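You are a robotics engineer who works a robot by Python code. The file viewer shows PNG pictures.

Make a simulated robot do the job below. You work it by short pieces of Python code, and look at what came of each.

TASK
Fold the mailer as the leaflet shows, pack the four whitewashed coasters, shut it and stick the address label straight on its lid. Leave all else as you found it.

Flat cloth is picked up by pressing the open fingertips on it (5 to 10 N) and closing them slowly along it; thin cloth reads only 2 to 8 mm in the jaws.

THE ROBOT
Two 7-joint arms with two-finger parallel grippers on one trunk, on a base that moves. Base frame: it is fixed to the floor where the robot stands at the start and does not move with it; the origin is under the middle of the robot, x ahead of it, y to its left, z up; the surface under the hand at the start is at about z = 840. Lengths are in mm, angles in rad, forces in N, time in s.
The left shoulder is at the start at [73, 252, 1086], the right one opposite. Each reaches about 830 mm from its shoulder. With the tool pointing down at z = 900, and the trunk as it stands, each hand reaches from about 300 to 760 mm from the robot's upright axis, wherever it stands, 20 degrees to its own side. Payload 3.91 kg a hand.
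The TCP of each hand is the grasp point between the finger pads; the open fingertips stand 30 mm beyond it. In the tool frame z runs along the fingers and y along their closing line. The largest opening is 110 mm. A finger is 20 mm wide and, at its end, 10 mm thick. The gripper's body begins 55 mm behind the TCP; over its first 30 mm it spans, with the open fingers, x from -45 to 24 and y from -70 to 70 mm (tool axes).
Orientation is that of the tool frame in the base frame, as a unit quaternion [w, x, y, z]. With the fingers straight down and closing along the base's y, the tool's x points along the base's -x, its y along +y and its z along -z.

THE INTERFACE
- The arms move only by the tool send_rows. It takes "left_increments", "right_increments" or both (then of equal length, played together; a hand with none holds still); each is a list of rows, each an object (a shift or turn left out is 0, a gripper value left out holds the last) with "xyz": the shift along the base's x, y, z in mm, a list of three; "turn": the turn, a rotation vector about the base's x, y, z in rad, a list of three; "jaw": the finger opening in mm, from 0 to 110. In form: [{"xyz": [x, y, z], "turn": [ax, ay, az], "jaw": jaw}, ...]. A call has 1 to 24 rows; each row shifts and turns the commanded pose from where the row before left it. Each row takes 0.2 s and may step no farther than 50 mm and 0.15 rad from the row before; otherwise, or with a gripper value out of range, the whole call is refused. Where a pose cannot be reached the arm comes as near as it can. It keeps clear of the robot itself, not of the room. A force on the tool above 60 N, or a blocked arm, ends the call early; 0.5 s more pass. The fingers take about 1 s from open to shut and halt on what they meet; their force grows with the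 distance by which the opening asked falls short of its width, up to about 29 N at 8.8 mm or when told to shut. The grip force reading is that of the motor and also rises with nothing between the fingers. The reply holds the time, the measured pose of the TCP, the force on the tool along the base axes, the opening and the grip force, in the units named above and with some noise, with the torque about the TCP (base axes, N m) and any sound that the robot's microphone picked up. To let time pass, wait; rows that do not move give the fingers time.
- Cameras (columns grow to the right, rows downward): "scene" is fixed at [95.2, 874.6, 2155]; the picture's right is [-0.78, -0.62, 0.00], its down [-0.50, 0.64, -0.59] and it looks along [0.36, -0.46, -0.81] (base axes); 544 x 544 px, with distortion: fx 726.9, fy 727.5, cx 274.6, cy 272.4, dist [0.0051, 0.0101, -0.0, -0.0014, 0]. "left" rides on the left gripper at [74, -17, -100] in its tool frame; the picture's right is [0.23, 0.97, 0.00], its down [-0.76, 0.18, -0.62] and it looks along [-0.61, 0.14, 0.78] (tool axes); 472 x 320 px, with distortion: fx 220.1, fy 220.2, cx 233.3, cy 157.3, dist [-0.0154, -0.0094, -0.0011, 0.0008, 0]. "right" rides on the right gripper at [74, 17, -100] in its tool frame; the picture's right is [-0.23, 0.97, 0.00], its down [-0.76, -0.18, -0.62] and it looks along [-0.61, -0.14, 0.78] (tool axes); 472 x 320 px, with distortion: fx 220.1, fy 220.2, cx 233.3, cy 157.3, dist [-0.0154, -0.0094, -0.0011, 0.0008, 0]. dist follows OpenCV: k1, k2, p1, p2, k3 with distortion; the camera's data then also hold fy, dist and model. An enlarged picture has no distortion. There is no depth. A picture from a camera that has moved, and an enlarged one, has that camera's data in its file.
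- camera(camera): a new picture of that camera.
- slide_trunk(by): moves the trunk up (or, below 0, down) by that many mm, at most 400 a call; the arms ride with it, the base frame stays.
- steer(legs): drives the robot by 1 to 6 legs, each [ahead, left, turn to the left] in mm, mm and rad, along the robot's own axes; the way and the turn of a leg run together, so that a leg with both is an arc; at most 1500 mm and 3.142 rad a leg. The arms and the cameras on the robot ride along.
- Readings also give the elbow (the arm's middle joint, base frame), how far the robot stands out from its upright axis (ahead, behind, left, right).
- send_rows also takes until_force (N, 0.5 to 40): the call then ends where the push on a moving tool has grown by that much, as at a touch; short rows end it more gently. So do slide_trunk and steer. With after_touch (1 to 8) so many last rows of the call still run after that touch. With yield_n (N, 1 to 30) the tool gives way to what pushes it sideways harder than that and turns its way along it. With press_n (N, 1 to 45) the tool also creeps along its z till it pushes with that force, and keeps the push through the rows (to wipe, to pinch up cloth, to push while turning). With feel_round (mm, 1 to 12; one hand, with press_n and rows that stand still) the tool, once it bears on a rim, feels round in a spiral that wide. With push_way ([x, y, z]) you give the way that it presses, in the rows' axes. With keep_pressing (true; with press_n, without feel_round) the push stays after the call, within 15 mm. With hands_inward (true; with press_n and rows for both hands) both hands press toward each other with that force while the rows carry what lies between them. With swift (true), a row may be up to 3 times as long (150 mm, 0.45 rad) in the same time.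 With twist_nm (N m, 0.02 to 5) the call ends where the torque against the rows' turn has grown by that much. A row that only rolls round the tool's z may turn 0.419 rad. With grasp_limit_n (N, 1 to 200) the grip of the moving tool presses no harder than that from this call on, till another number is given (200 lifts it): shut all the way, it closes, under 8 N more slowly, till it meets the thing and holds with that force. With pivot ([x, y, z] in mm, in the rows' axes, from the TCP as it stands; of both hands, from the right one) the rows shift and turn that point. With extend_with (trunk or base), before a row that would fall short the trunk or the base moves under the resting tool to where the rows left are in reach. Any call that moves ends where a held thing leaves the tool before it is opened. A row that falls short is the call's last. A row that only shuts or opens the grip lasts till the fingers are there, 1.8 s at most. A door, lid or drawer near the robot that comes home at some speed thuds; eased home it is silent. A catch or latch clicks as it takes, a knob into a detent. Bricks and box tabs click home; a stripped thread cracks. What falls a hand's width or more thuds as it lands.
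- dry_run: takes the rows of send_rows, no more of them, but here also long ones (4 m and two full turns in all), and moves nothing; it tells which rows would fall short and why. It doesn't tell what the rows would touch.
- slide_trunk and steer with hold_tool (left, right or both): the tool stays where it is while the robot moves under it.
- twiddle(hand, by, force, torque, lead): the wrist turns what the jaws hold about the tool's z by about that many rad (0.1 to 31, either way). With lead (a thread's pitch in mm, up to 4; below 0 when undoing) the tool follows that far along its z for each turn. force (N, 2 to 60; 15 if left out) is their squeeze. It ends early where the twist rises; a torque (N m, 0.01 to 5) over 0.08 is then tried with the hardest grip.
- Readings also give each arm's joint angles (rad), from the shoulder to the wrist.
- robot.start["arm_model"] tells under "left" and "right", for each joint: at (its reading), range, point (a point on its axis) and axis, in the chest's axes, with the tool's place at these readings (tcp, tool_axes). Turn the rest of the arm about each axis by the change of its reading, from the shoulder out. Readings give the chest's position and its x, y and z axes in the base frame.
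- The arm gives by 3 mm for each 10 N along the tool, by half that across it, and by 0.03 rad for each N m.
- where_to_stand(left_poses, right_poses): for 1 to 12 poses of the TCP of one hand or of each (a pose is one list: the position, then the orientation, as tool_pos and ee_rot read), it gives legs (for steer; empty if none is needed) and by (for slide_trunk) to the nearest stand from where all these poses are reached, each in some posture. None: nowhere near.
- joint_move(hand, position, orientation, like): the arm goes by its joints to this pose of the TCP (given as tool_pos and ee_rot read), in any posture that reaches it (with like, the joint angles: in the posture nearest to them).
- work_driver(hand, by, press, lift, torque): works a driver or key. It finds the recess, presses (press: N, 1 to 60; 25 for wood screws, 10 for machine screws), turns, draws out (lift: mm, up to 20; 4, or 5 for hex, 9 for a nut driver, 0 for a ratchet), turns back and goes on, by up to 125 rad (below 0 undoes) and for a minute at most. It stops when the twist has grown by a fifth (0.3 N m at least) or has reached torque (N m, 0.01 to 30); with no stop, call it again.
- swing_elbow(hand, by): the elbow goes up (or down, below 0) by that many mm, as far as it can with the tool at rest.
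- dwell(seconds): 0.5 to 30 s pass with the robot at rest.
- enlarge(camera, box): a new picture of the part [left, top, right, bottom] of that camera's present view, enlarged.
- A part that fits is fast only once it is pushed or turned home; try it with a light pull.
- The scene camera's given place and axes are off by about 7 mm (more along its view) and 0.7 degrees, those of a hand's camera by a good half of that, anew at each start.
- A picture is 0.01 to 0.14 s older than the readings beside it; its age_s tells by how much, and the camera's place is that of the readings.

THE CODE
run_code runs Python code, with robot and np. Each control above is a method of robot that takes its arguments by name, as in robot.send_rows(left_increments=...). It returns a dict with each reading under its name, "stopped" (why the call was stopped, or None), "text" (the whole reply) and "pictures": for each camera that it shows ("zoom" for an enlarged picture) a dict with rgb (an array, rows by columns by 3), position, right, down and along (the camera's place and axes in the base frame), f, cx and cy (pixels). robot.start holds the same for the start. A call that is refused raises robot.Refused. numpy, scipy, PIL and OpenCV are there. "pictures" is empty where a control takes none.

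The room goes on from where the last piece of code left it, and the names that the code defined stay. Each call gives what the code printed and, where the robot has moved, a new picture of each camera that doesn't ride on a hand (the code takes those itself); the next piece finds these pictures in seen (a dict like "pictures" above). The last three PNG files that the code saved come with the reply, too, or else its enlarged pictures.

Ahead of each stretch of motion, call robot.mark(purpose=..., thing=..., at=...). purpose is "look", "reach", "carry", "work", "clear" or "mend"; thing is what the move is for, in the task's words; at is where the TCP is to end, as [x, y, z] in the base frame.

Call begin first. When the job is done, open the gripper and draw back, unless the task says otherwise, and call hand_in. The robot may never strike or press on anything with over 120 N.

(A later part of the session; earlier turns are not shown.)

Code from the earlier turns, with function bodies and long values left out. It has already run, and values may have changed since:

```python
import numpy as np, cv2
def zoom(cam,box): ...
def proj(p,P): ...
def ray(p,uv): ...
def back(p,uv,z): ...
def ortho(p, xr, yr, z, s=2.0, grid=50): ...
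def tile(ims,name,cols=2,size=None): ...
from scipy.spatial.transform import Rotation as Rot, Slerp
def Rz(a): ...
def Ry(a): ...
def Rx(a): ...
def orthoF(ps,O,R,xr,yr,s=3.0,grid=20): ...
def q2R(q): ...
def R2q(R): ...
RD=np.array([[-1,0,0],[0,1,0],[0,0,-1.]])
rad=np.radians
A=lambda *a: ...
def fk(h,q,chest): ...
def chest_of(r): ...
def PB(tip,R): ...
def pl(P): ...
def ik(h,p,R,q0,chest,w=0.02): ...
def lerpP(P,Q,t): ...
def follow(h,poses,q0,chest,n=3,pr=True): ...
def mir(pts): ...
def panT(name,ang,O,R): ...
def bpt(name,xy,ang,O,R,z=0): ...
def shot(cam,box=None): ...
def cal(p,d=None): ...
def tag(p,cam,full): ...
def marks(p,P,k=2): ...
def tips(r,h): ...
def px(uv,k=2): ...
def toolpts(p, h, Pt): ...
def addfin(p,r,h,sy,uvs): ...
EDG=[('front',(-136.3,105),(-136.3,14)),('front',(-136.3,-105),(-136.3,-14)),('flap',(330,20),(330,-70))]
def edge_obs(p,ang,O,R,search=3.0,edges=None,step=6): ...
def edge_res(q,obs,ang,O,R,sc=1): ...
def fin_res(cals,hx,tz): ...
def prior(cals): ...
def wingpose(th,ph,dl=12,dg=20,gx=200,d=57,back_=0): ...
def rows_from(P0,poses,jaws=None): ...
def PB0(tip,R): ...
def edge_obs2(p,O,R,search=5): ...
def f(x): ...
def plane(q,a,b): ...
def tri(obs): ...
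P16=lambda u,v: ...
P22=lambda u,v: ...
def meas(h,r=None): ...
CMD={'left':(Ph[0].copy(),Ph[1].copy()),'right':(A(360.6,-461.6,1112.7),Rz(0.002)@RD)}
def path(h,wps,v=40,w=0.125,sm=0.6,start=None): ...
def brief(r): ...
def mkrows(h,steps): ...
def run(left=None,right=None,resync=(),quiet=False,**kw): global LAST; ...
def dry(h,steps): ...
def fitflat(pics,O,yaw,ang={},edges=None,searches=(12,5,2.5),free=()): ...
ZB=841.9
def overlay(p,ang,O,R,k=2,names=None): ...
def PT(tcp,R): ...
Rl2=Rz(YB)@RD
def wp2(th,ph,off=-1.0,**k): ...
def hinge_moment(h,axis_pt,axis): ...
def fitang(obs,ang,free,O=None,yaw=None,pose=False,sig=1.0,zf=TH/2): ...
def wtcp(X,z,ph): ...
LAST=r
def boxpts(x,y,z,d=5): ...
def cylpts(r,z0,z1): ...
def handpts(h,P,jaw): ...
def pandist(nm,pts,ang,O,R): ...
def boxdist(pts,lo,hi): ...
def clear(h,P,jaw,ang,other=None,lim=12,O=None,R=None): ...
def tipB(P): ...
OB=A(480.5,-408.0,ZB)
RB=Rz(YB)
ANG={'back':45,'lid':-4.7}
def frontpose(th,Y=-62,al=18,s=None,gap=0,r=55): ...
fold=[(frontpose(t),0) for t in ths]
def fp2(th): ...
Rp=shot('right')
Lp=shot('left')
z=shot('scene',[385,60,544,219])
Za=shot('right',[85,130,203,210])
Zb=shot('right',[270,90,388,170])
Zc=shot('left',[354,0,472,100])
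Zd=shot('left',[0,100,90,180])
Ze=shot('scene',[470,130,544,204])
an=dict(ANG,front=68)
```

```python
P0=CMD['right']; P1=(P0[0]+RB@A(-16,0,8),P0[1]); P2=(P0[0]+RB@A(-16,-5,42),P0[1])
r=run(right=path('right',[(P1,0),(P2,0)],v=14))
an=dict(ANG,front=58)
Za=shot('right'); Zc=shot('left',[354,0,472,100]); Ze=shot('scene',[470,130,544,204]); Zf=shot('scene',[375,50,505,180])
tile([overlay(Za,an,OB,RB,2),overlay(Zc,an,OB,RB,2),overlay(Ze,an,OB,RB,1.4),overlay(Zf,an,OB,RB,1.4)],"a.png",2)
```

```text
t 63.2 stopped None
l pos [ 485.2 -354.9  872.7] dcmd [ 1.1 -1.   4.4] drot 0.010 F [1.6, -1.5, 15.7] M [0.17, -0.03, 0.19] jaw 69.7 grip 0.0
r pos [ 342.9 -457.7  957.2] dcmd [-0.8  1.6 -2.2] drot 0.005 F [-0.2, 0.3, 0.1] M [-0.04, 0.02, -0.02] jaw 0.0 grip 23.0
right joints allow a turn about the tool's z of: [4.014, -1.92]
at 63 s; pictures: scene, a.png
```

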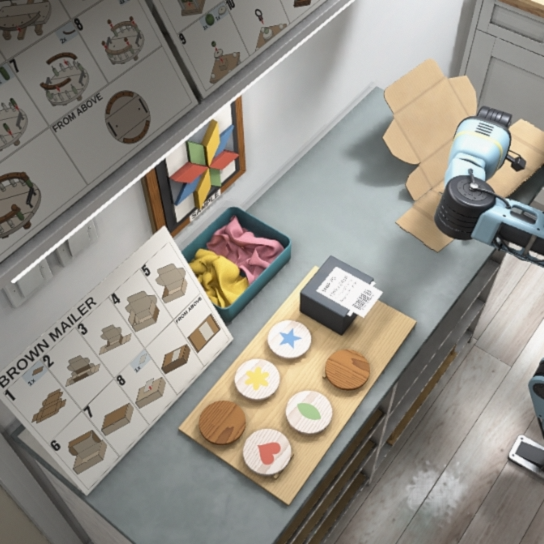

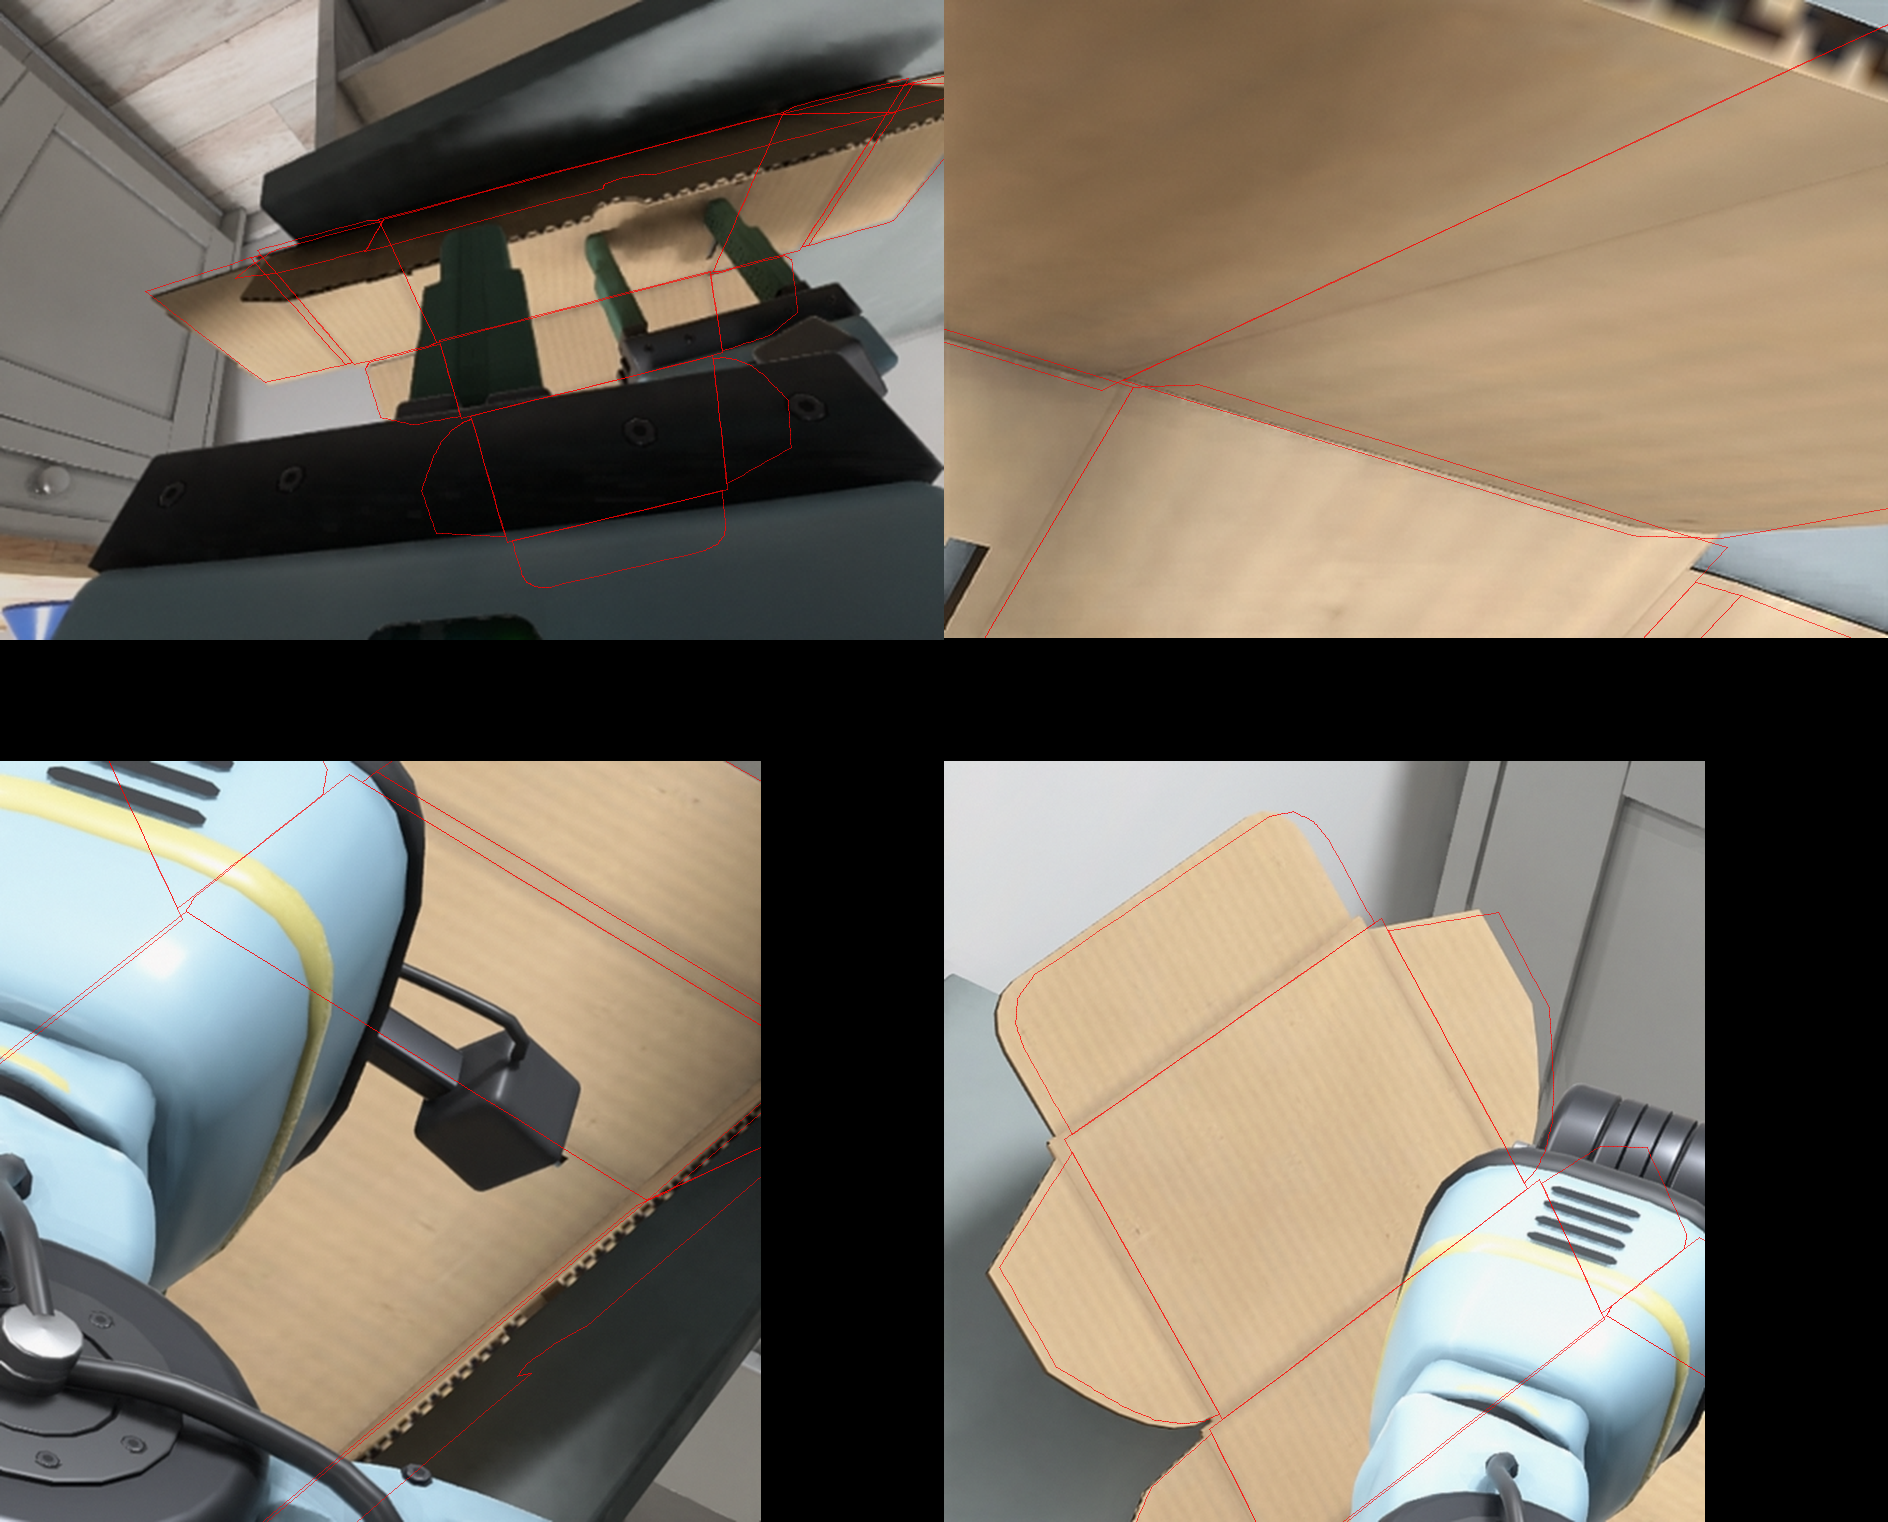

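```python
ESIDE=[e for e in EDG if e[0][0]=='i']
ELID=[e for e in EDG if e[0] in('wL','wR','flap','ebL')]
Zr=[shot('right',[x,y,x+118,y+80]) for x,y in ((60,130),(354,60))]; Zl=[shot('left',[354,y,472,y+80]) for y in (70,150)]
Zs=[shot('scene',b) for b in ([380,180,470,270],[454,100,544,190],[375,50,505,180])]
for G in (Zr,Zs[:2],Zr+Zl+Zs[:2]): O2,Y2=fitflat(G,A(482,-408,0),rad(-6.6),edges=ESIDE,searches=(6,3,2))
O3,Y3=fitflat(Zs+Zr+Zl,O2,Y2,ang=ANG,edges=ESIDE+ELID,searches=(6,3,2),free=('back','lid'))
OB,YB=O3,Y3; RB=Rz(YB); ANG={'back':45,'lid':-4.7,'front':66.5}
def tipcorners(R,jaw=0):
    c=[[x,s*(jaw/2+y),z] for s in(1,-1) for x in (-9.7,9.7) for y,z in ((0,30),(6.5,30),(9,28.5),(10,26))]
    return np.array(c)@R.T
def touch(C,o,R,gap=0,jaw=0):
    """tool pose (box axes) whose fingertip rests at C on a face with outward normal o"""
    T=tipcorners(R,jaw); d=T@o; w_=np.exp(-(d-d.min())/1.5); c=(T*w_[:,None]).sum(0)/w_.sum(); c=c-o*(c@o-d.min())
    return OB+RB@(C+o*gap-c),RB@R
def frame(z,xh):
    z=z/np.linalg.norm(z); x=xh-z*(xh@z); x/=np.linalg.norm(x); return np.c_[x,np.cross(z,x),z]
def backpose(th,gap=0,dY=0):
    t=rad(th); u=A(np.cos(t),0,np.sin(t)); o=A(np.sin(t),0,-np.cos(t)); K=[45,70,100,130,175]
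    g=rad(np.interp(th,K,[10,22,36,48,58])); e=rad(np.interp(th,K,[0,8,22,12,0])); Y=np.interp(th,K,[-92,-88,-62,-50,-50]); r_=np.interp(th,K,[56,57,57,55,52])
    z=np.cos(g)*(np.cos(e)*A(0,1,0)-np.sin(e)*u)-np.sin(g)*o
    return touch(A(68,Y+dY,0)+r_*u+1.25*o,o,frame(z,u),gap)
HL=PB((0,222,1.25),RD); HOLD=(HL,30)
for th in (45,55,70,85,100,115,130,145,160,172):
    P=backpose(th); an=dict(ANG,back=th,lid=0,front=66.5 if th<155 else 20); print(th,tipB(P),P[1][:,2].round(2),clear('right',P,0,an,HOLD),'| L',clear('left',*HOLD,an,lim=8))
```

```text
fit [ 482.3 -409.6] yaw -7.27 {} n 26 rms 0.26
fit [ 481.6 -408.4] yaw -7.41 {} n 34 rms 0.27
fit [ 481.7 -408.9] yaw -7.38 {} n 73 rms 0.39
fit [ 482.2 -409. ] yaw -7.30 {'back': np.float64(40.9), 'lid': np.float64(-1.0)} n 116 rms 0.74
45 [115. -88.  32.] [0.   0.99 0.12] {'f:back': -0.7, 'f:lid': 1.1, 'f:ebR': -0.4, 'B:ebR': 0.9, 'f:wR': 4.6, 'B:sR': 9.1, 'counter': 10.7} | L {'f:iL': 0.0, 'counter': 2.6}
55 [108. -86.  40.] [-0.12  0.99  0.1 ] {'f:back': -1.0, 'f:lid': 1.7, 'f:ebR': 1.6, 'B:ebR': 2.3, 'f:wR': 4.9} | L {'f:iL': 0.0, 'counter': 2.6}
70 [ 95. -83.  47.] [-0.28  0.96  0.01] {'f:back': -1.2, 'f:lid': 3.1, 'f:ebR': 4.5, 'B:ebR': 4.4, 'f:wR': 6.7} | L {'f:iL': 0.0, 'counter': 2.6}
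85 [ 82. -70.  50.] [-0.39  0.9  -0.18] {'f:back': -1.2, 'f:lid': 5.8, 'B:ebR': 4.7, 'f:wR': 9.2} | L {'f:iL': 0.0, 'counter': 2.6}
100 [ 69. -57.  50.] [-0.43  0.81 -0.4 ] {'f:back': -1.1, 'f:lid': 7.5} | L {'f:iL': 0.0, 'counter': 2.6}
115 [ 55. -50.  48.] [-0.42  0.77 -0.48] {'f:back': -1.2, 'f:lid': 8.1} | L {'B:wL': 6.1, 'f:iL': 0.0, 'counter': 2.6}
130 [ 42. -43.  42.] [-0.39  0.71 -0.58] {'f:back': -1.1, 'f:lid': 7.7} | L {'B:wL': 6.1, 'f:iL': 0.0, 'counter': 2.6}
145 [ 31. -43.  34.] [-0.29  0.66 -0.69] {'f:back': -1.1, 'f:lid': 7.2} | L {'f:iL': 0.0, 'counter': 2.6}
160 [ 22. -43.  23.] [-0.17  0.6  -0.78] {'f:back': -1.2, 'f:lid': 6.2} | L {'f:iL': 0.0, 'counter': 2.6}
172 [ 17. -43.  12.] [-0.04  0.55 -0.83] {'f:base': 4.1, 'f:back': -0.8, 'f:lid': 5.3, 'counter': 6.8} | L {'f:iL': 0.0, 'counter': 2.6}
at 63 s; pictures: 291_zoom.png, 293_zoom.png, 295_zoom.png
```

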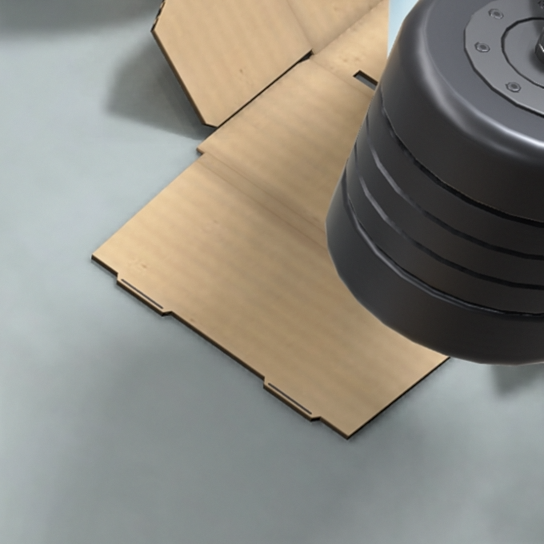

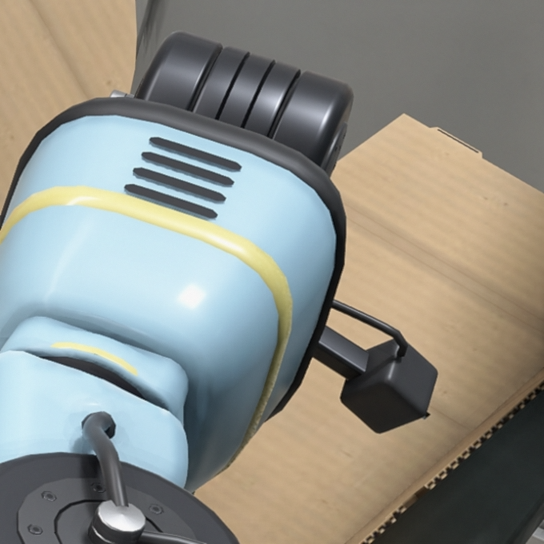

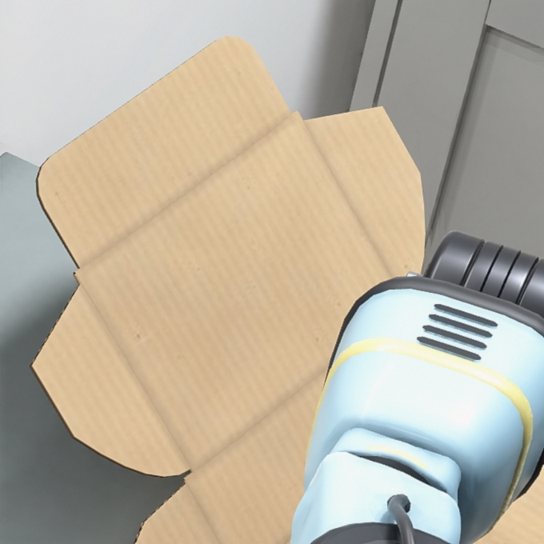

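```python
OB=A(481.9,-408.9,ZB); YB=rad(-7.35); RB=Rz(YB); ANG={'back':43,'lid':-3,'front':66.5}
def backpose(th,gap=0,dY=0):
    t=rad(th); u=A(np.cos(t),0,np.sin(t)); o=A(np.sin(t),0,-np.cos(t)); K=[45,70,85,100,130,175]
    g=rad(np.interp(th,K,[15,26,34,41,50,58])); e=rad(np.interp(th,K,[0,6,14,20,12,0])); Y=np.interp(th,K,[-99,-96,-84,-64,-50,-50]); r_=np.interp(th,K,[55,56,56,56,54,52])
    z=np.cos(g)*(np.cos(e)*A(0,1,0)-np.sin(e)*u)-np.sin(g)*o
    return touch(A(68,Y+dY,0)+r_*u+1.25*o,o,frame(z,u),gap)
HL=PB((0,224,1.25),RD); HOLD=(HL,30)
B0=backpose(42,gap=7); Bpre=(B0[0]-100*B0[1][:,2],B0[1])
wa=PB((-60,-115,100),Rx(rad(14))@Rz(rad(-18))@RD); wb=PB((30,-205,90),Rx(rad(60))@Rz(rad(-75))@RD)
apprR=path('right',[(wa,0),(wb,0),(Bpre,0),(B0,0,25)],w=0.14)
pl0=meas('left')[0]; CMD['left']=(A(484.1,-353.9,pl0[2]-4.6),Rl2)
apprL=path('left',[((pl0+[0,0,14],Rl2),70,15),((HL[0]+[0,0,14],HL[1]),30,30),((HL[0]+[0,0,3],HL[1]),30,8)])
for i,(P,j) in enumerate(apprR):
    Lh=apprL[min(i,len(apprL)-1)]
    if i%2==0 or i==len(apprR)-1: print(tipB(P),clear('right',P,j,ANG,Lh),'| L',tipB(Lh[0]),clear('left',*Lh,ANG,lim=8) if i<len(apprL) else '')
for th in (45,58,70,85,100,115,145,172):
    P=backpose(th); an=dict(ANG,back=th,lid=0,front=66.5 if th<155 else 20); print(th,tipB(P),clear('right',P,0,an,HOLD,lim=9))
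dry('right',apprR+[(backpose(t),0) for t in range(45,176,10)]); dry('left',apprL)
```

```text
[-114.  -70.   90.] {} | L [-4. 55.  2.] {'f:base': 0.6, 'counter': 3.2}
[-83. -96.  96.] {} | L [-3. 82. 15.] {}
[ -55. -121.   98.] {} | L [ -2. 140.  15.] {}
[ -37. -140.   96.] {} | L [ -1. 198.  15.] {}
[ -18. -159.   93.] {} | L [ -0. 224.   7.] {'f:iL': 6.1}
[   2. -178.   92.] {} | L [ -0. 224.   4.] 
[  23. -198.   90.] {} | L [ -0. 224.   4.] 
[  44. -202.   77.] {} | L [ -0. 224.   4.] 
[  66. -199.   59.] {} | L [ -0. 224.   4.] 
[  88. -195.   41.] {} | L [ -0. 224.   4.] 
[ 112. -193.   23.] {} | L [ -0. 224.   4.] 
[ 133. -186.    8.] {} | L [ -0. 224.   4.] 
[ 129. -146.   14.] {} | L [ -0. 224.   4.] 
[ 122. -103.   22.] {'f:back': 9.3, 'f:lid': 11.1, 'f:ebR': 9.8, 'f:wR': 11.5, 'counter': 0.5} | L [ -0. 224.   4.] 
[120. -94.  24.] {'f:back': 6.7, 'f:lid': 7.8, 'f:ebR': 9.4, 'B:ebR': 11.4, 'f:wR': 9.8, 'counter': 0.6} | L [ -0. 224.   4.] 
45 [114. -94.  32.] {'f:back': -1.0, 'f:lid': 2.1, 'f:ebR': 1.6, 'f:wR': 5.0, 'counter': 8.6}
58 [105. -92.  41.] {'f:back': -1.2, 'f:lid': 2.8, 'f:ebR': 3.7, 'f:wR': 5.5}
70 [ 95. -90.  47.] {'f:back': -1.2, 'f:lid': 3.7, 'f:ebR': 5.4, 'f:wR': 6.5}
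85 [ 81. -78.  49.] {'f:back': -1.2, 'f:lid': 7.0}
100 [ 68. -59.  49.] {'f:back': -1.2, 'f:lid': 8.5}
115 [ 55. -51.  47.] {'f:back': -1.2, 'f:lid': 8.9}
145 [ 31. -43.  33.] {'f:back': -1.1, 'f:lid': 7.8}
172 [ 17. -43.  12.] {'f:base': 4.1, 'f:back': -0.8, 'f:lid': 5.3, 'counter': 6.8}
right 42 rows: every row is in reach
left 10 rows: every row is in reach
at 63 s; pictures: scene
```

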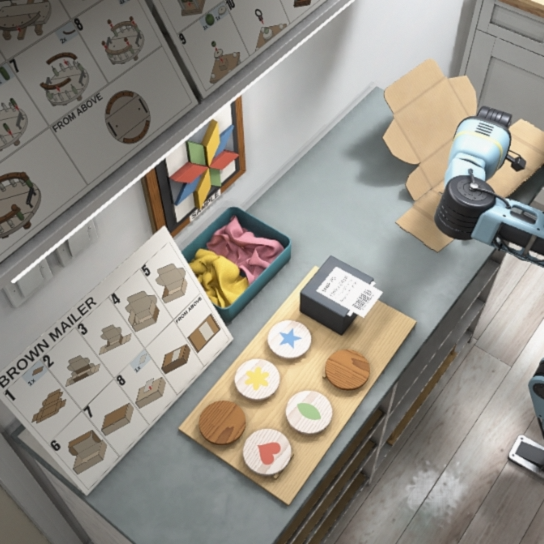

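```python
def backpose(th,gap=0,dY=0):
    t=rad(th); u=A(np.cos(t),0,np.sin(t)); o=A(np.sin(t),0,-np.cos(t)); K=[45,70,85,100,130,175]
    g=rad(np.interp(th,K,[15,26,34,41,50,58])); e=rad(np.interp(th,K,[11,12,16,20,12,0])); Y=np.interp(th,K,[-99,-96,-84,-64,-50,-50]); r_=np.interp(th,K,[55,56,56,56,54,52])
    z=np.cos(g)*(np.cos(e)*A(0,1,0)-np.sin(e)*u)-np.sin(g)*o
    return touch(A(68,Y+dY,0)+r_*u+1.25*o,o,frame(z,u),gap)
B0=backpose(44,gap=4); Bpre=(B0[0]-100*B0[1][:,2],B0[1])
wb=PB((30,-212,90),Rx(rad(60))@Rz(rad(-75))@RD)
apprR=path('right',[(wa,0),(wb,0),(Bpre,0),(B0,0,25)],w=0.14)
for i,(P,j) in enumerate(apprR):
    if i>15: print(tipB(P),clear('right',P,j,ANG))
for th in (45,58,70,85):
    P=backpose(th); an=dict(ANG,back=th,lid=0); print(th,tipB(P),clear('right',P,0,an,HOLD,lim=9))
dry('right',apprR+[(backpose(t),0) for t in range(45,176,10)])
```

```text
[  75. -202.   60.] {}
[  88. -199.   52.] {}
[ 102. -197.   44.] {}
[ 116. -194.   36.] {}
[ 131. -192.   28.] {}
[ 141. -185.   22.] {}
[ 139. -168.   21.] {}
[ 132. -146.   22.] {}
[ 125. -123.   24.] {'f:ebR': 9.8, 'counter': 10.6}
[ 118. -104.   25.] {'f:back': 4.4, 'f:lid': 7.0, 'f:ebR': 5.4, 'f:wR': 8.5, 'counter': 7.5}
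[115. -95.  26.] {'f:back': 1.9, 'f:lid': 6.1, 'f:ebR': 4.5, 'f:wR': 8.2, 'counter': 7.6}
45 [112. -95.  29.] {'f:back': -1.0, 'f:lid': 4.7, 'f:ebR': 1.7, 'f:wR': 7.3}
58 [103. -93.  38.] {'f:back': -1.2, 'f:lid': 5.2, 'f:ebR': 3.9, 'f:wR': 7.8}
70 [ 94. -91.  45.] {'f:back': -1.2, 'f:lid': 5.6, 'f:ebR': 5.5, 'f:wR': 8.2}
85 [ 81. -79.  48.] {'f:back': -1.2, 'f:lid': 7.4}
right 41 rows: every row is in reach
at 63 s; pictures: scene
```

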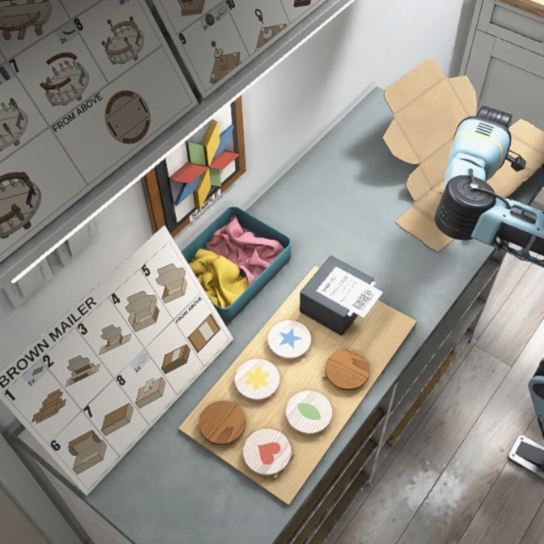

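```python
apprR=path('right',[(wa,0),(wb,0),(Bpre,0)],w=0.145)
robot.mark(purpose="reach",thing="mailer's back wall",at=[float(v) for v in B0[0].round(0)])
r=run(left=apprL,right=apprR)
robot.mark(purpose="work",thing="mailer's left side panel (hold down)",at=[float(v) for v in HL[0].round(0)])
r=run(left=[(HL,30)]*6,press_n=30,keep_pressing=True)
CMD['left']=(A(HL[0][0],HL[0][1],LAST['left_tool_pos'][2]-9),HL[1])
Rp=shot('right'); Lp=shot('left'); z=shot('scene',[375,50,544,219]); tile([overlay(Rp,ANG,OB,RB),overlay(Lp,ANG,OB,RB),overlay(z,ANG,OB,RB,1.4)],"a.png",2)
```

```text
t 68.1 stopped None
l pos [ 510.5 -186.7  873.5] dcmd [-0.1  0.  -2.6] drot 0.003 F [0.0, 0.4, 0.4] M [0.0, 0.02, -0.03] jaw 29.7 grip 0.1
r pos [ 608.3 -643.8  860. ] dcmd [-0.1  1.2  0.1] drot 0.006 F [0.2, 0.1, 0.7] M [0.0, 0.01, 0.01] jaw 0.0 grip 22.6
left joints allow a turn about the tool's z of: [3.84, -2.094]
right joints allow a turn about the tool's z of: [4.189, -1.92]
t 69.4 stopped None
l pos [ 510.3 -187.1  873. ] dcmd [-0.3 -0.4 -0.1] drot 0.004 F [-3.4, 3.9, 28.2] M [0.06, 0.2, -0.03] jaw 29.3 grip 0.0
r pos [ 607.5 -644.1  859.4] dcmd [-0.9  0.9 -0.5] drot 0.008 F [-0.1, 0.2, -0.3] M [0.0, -0.01, 0.02] jaw 0.0 grip 22.9
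left joints allow a turn about the tool's z of: [3.84, -2.094]
at 69 s; pictures: scene, a.png
```

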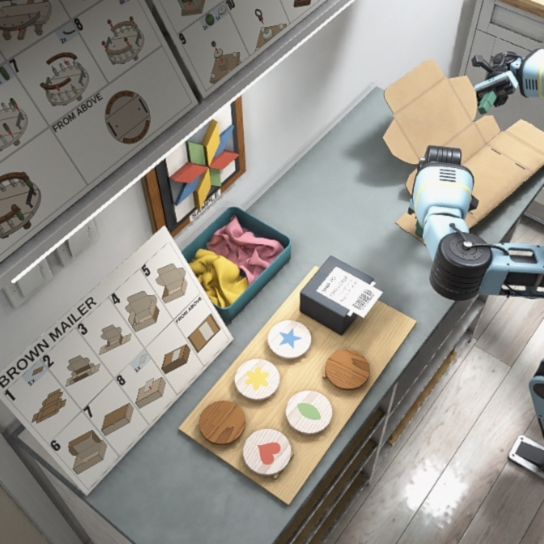

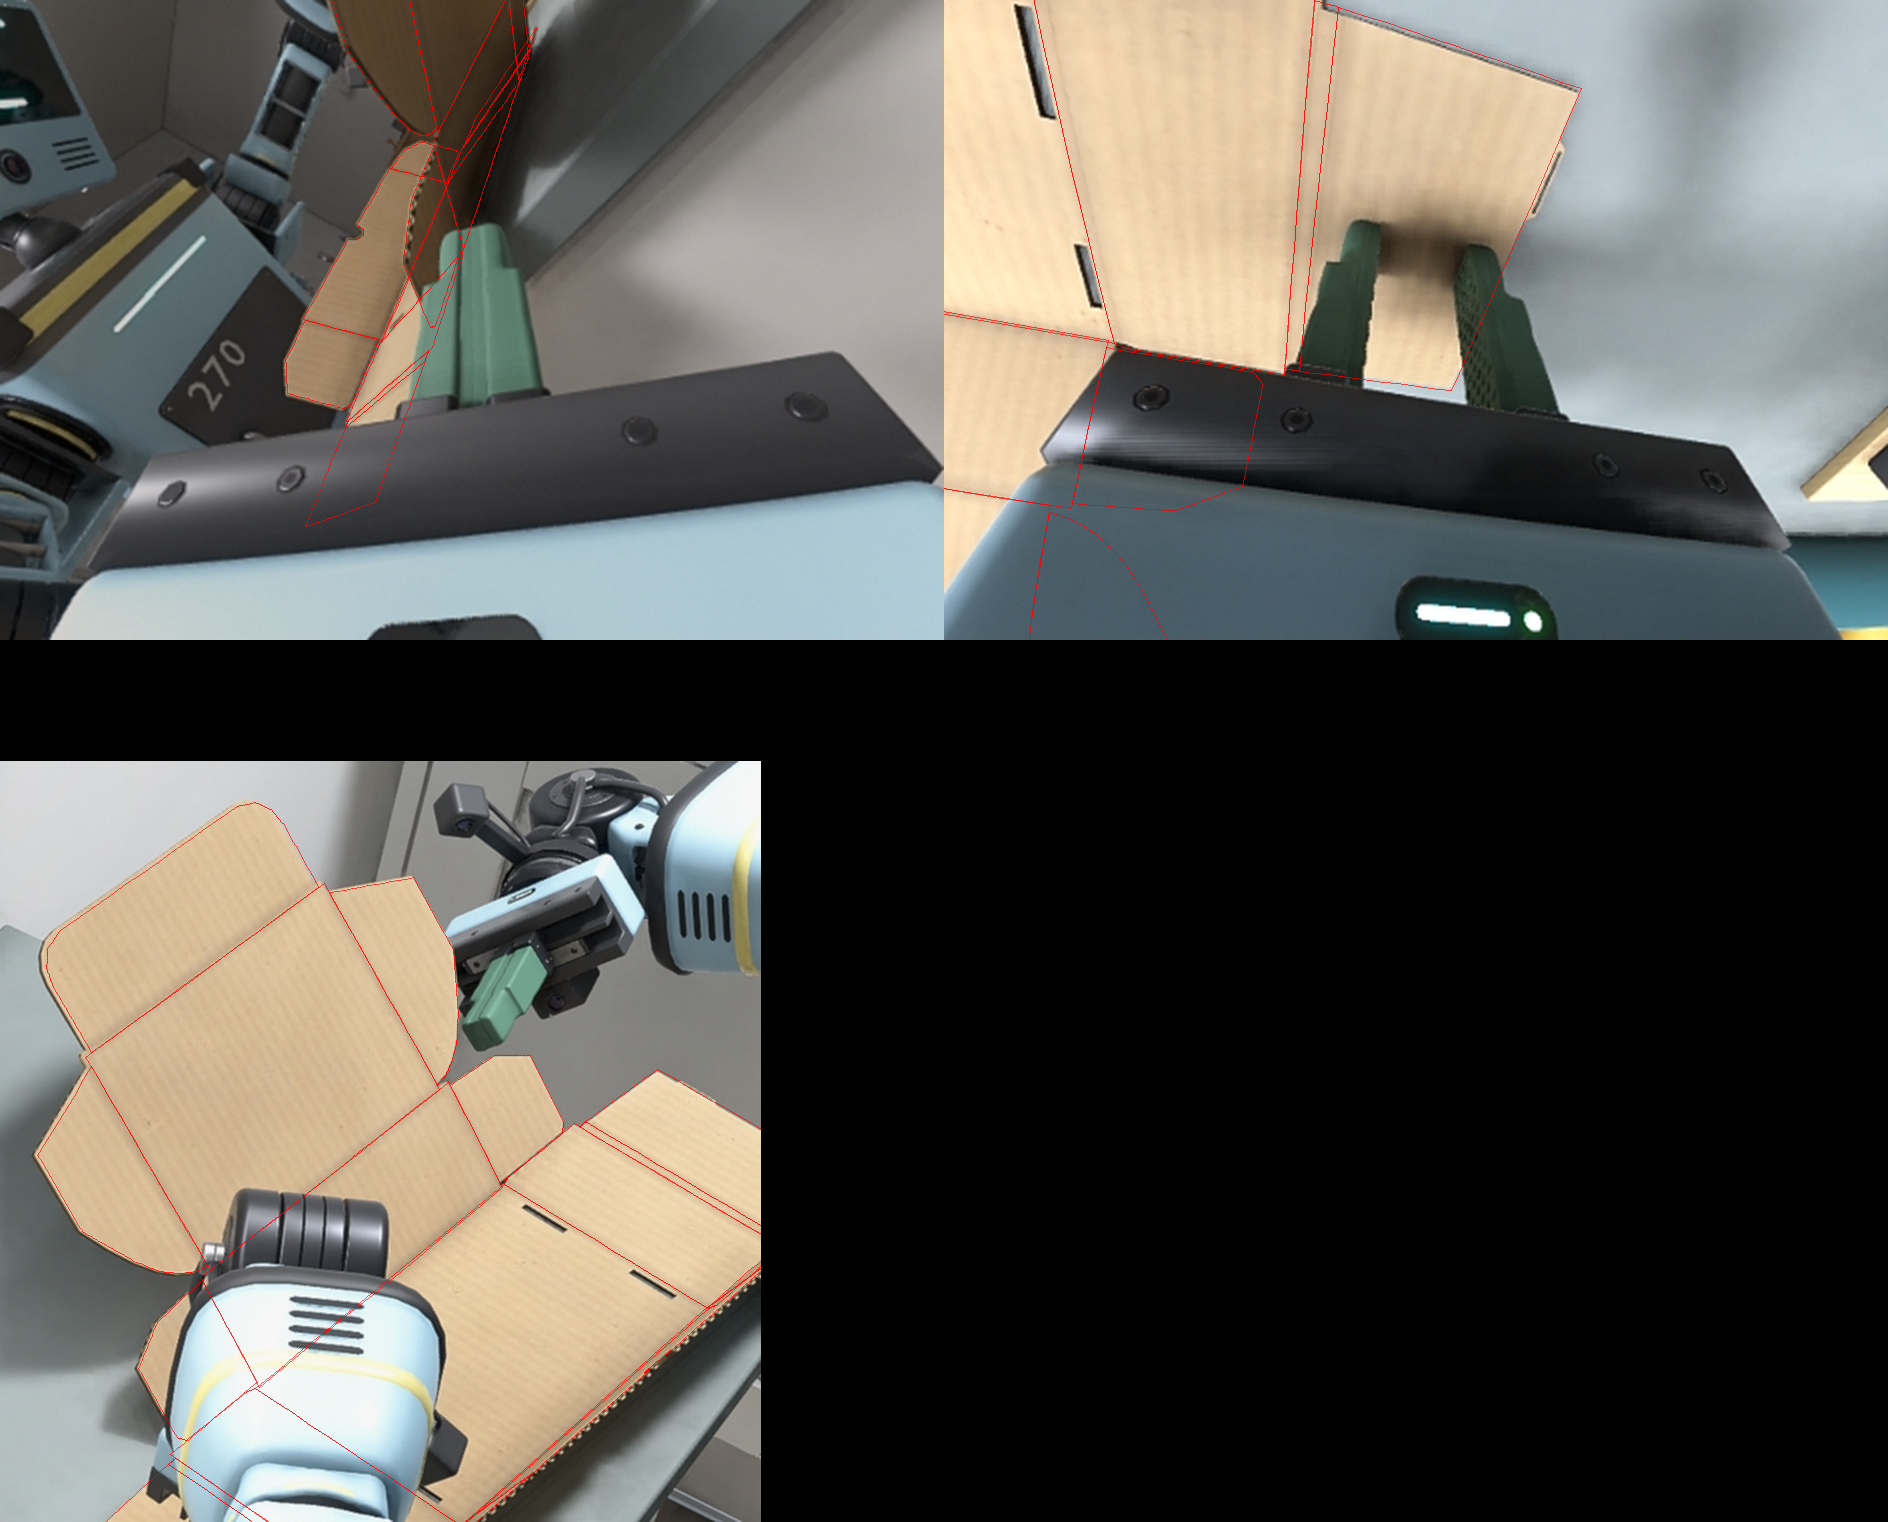

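```python
steps=path('right',[(B0,0,28)],sm=0.5)[:-1]+[(backpose(t),0) for t in (46,51,57,63,69,75,81,87,93,99,105,111,117,123,129,135,141,146,150,151,151,151)]
print(max(Rot.from_matrix(b[0][1]@a[0][1].T).magnitude() for a,b in zip(steps[:-1],steps[1:])),len(steps))
robot.mark(purpose="work",thing="mailer's back wall (fold over)",at=[float(v) for v in backpose(172)[0].round(0)])
r=run(right=steps[:5],quiet=True); 
if not r['stopped']: r=run(right=steps[5:])
an=dict(ANG,back=151,lid=0)
print('back',hinge_moment('right',OB+RB@A(68,0,0),RB[:,1]))
Rp=shot('right'); Lp=shot('left'); z=shot('scene',[404,90,544,230]); tile([overlay(Rp,an,OB,RB),overlay(Lp,an,OB,RB),overlay(z,an,OB,RB,1.4)],"a.png",2)
```

```text
0.1290195286888953 26
t 75.2 stopped None
l pos [ 509.9 -186.4  872.4] dcmd [-0.7  0.3  8.4] drot 0.015 F [-2.4, 4.7, 30.1] M [0.01, 0.15, -0.35] jaw 29.3 grip 0.1
r pos [ 513.2 -474.1  899.5] dcmd [ 2.1 -0.2  6.2] drot 0.016 F [6.1, -3.1, 11.3] M [0.08, 0.04, -0.03] jaw 0.0 grip 22.3
right joints allow a turn about the tool's z of: [5.76, -1.047]
back 744.5842740430347
at 77 s; pictures: scene, a.png
```

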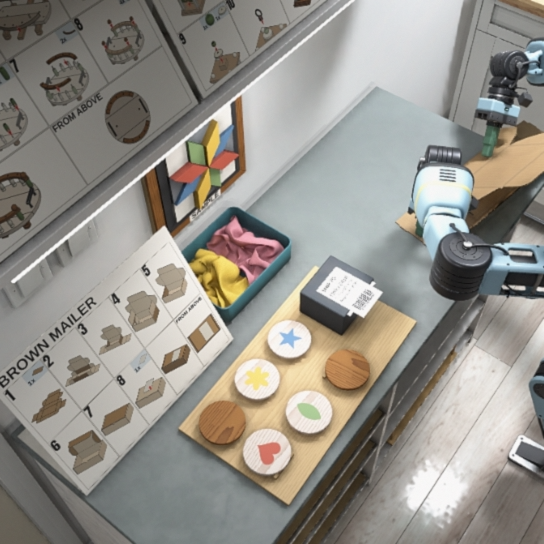

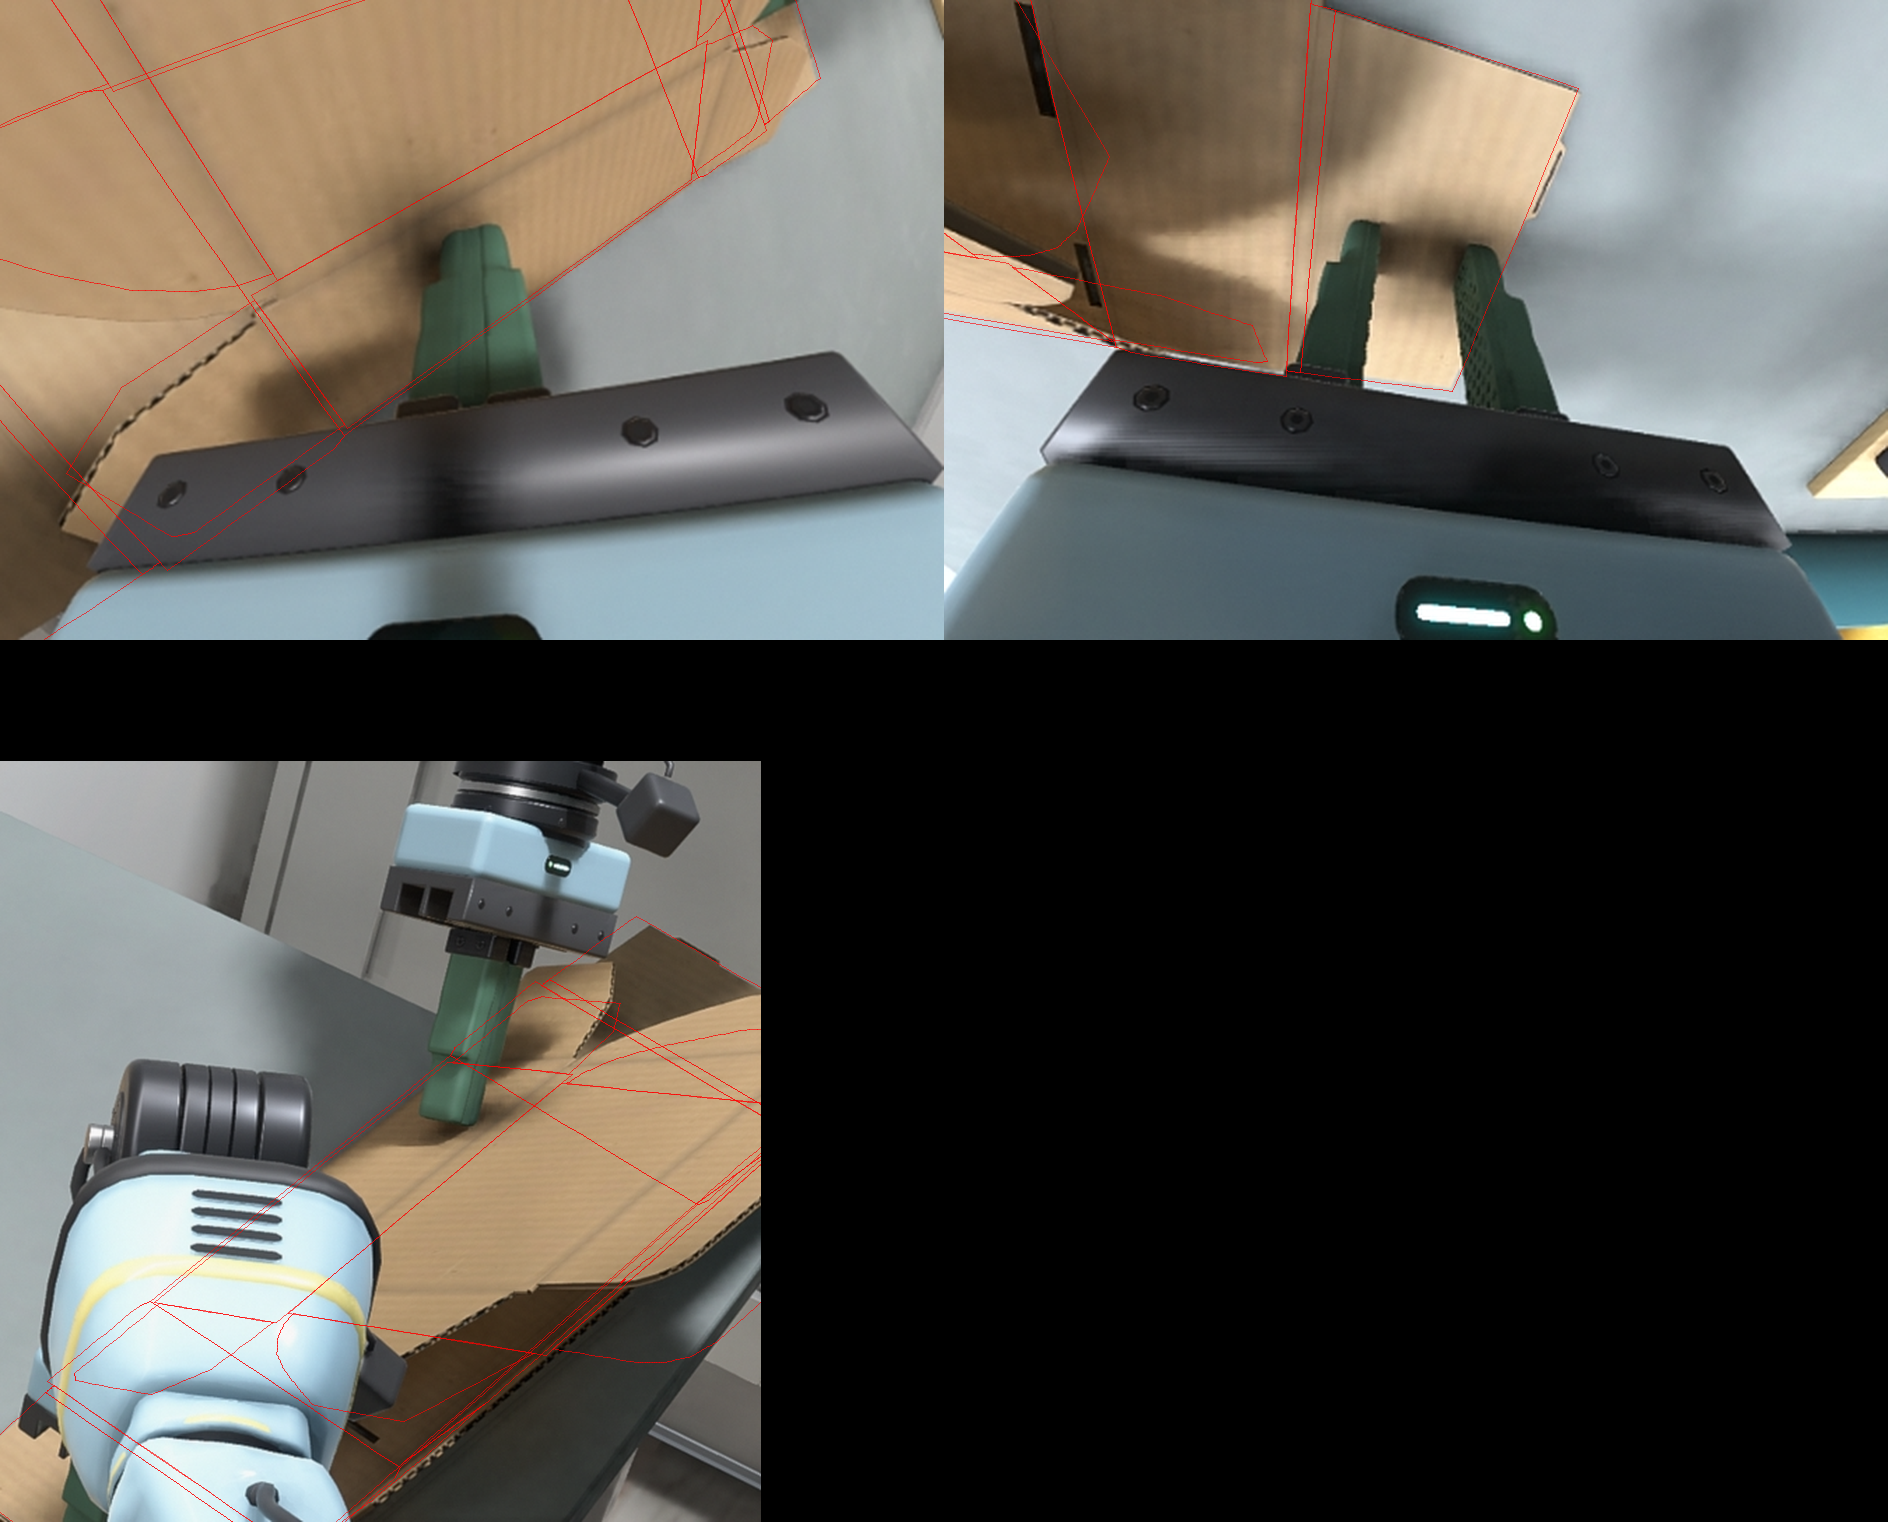

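```python
an=dict(ANG,back=141,lid=0,ebR=-15,ebL=-15)
Za=shot('scene',[470,110,544,184]); Zb=shot('left',[0,100,150,200]); Zc=shot('right',[10,130,150,280]); Zd=shot('scene',[464,150,544,230])
tile([overlay(Za,an,OB,RB,1.6),overlay(Zd,an,OB,RB,1.6),overlay(Zb,an,OB,RB,1.8),overlay(Zc,an,OB,RB,1.8)],"a.png",2)
```

```text
at 77 s; pictures: a.png
```

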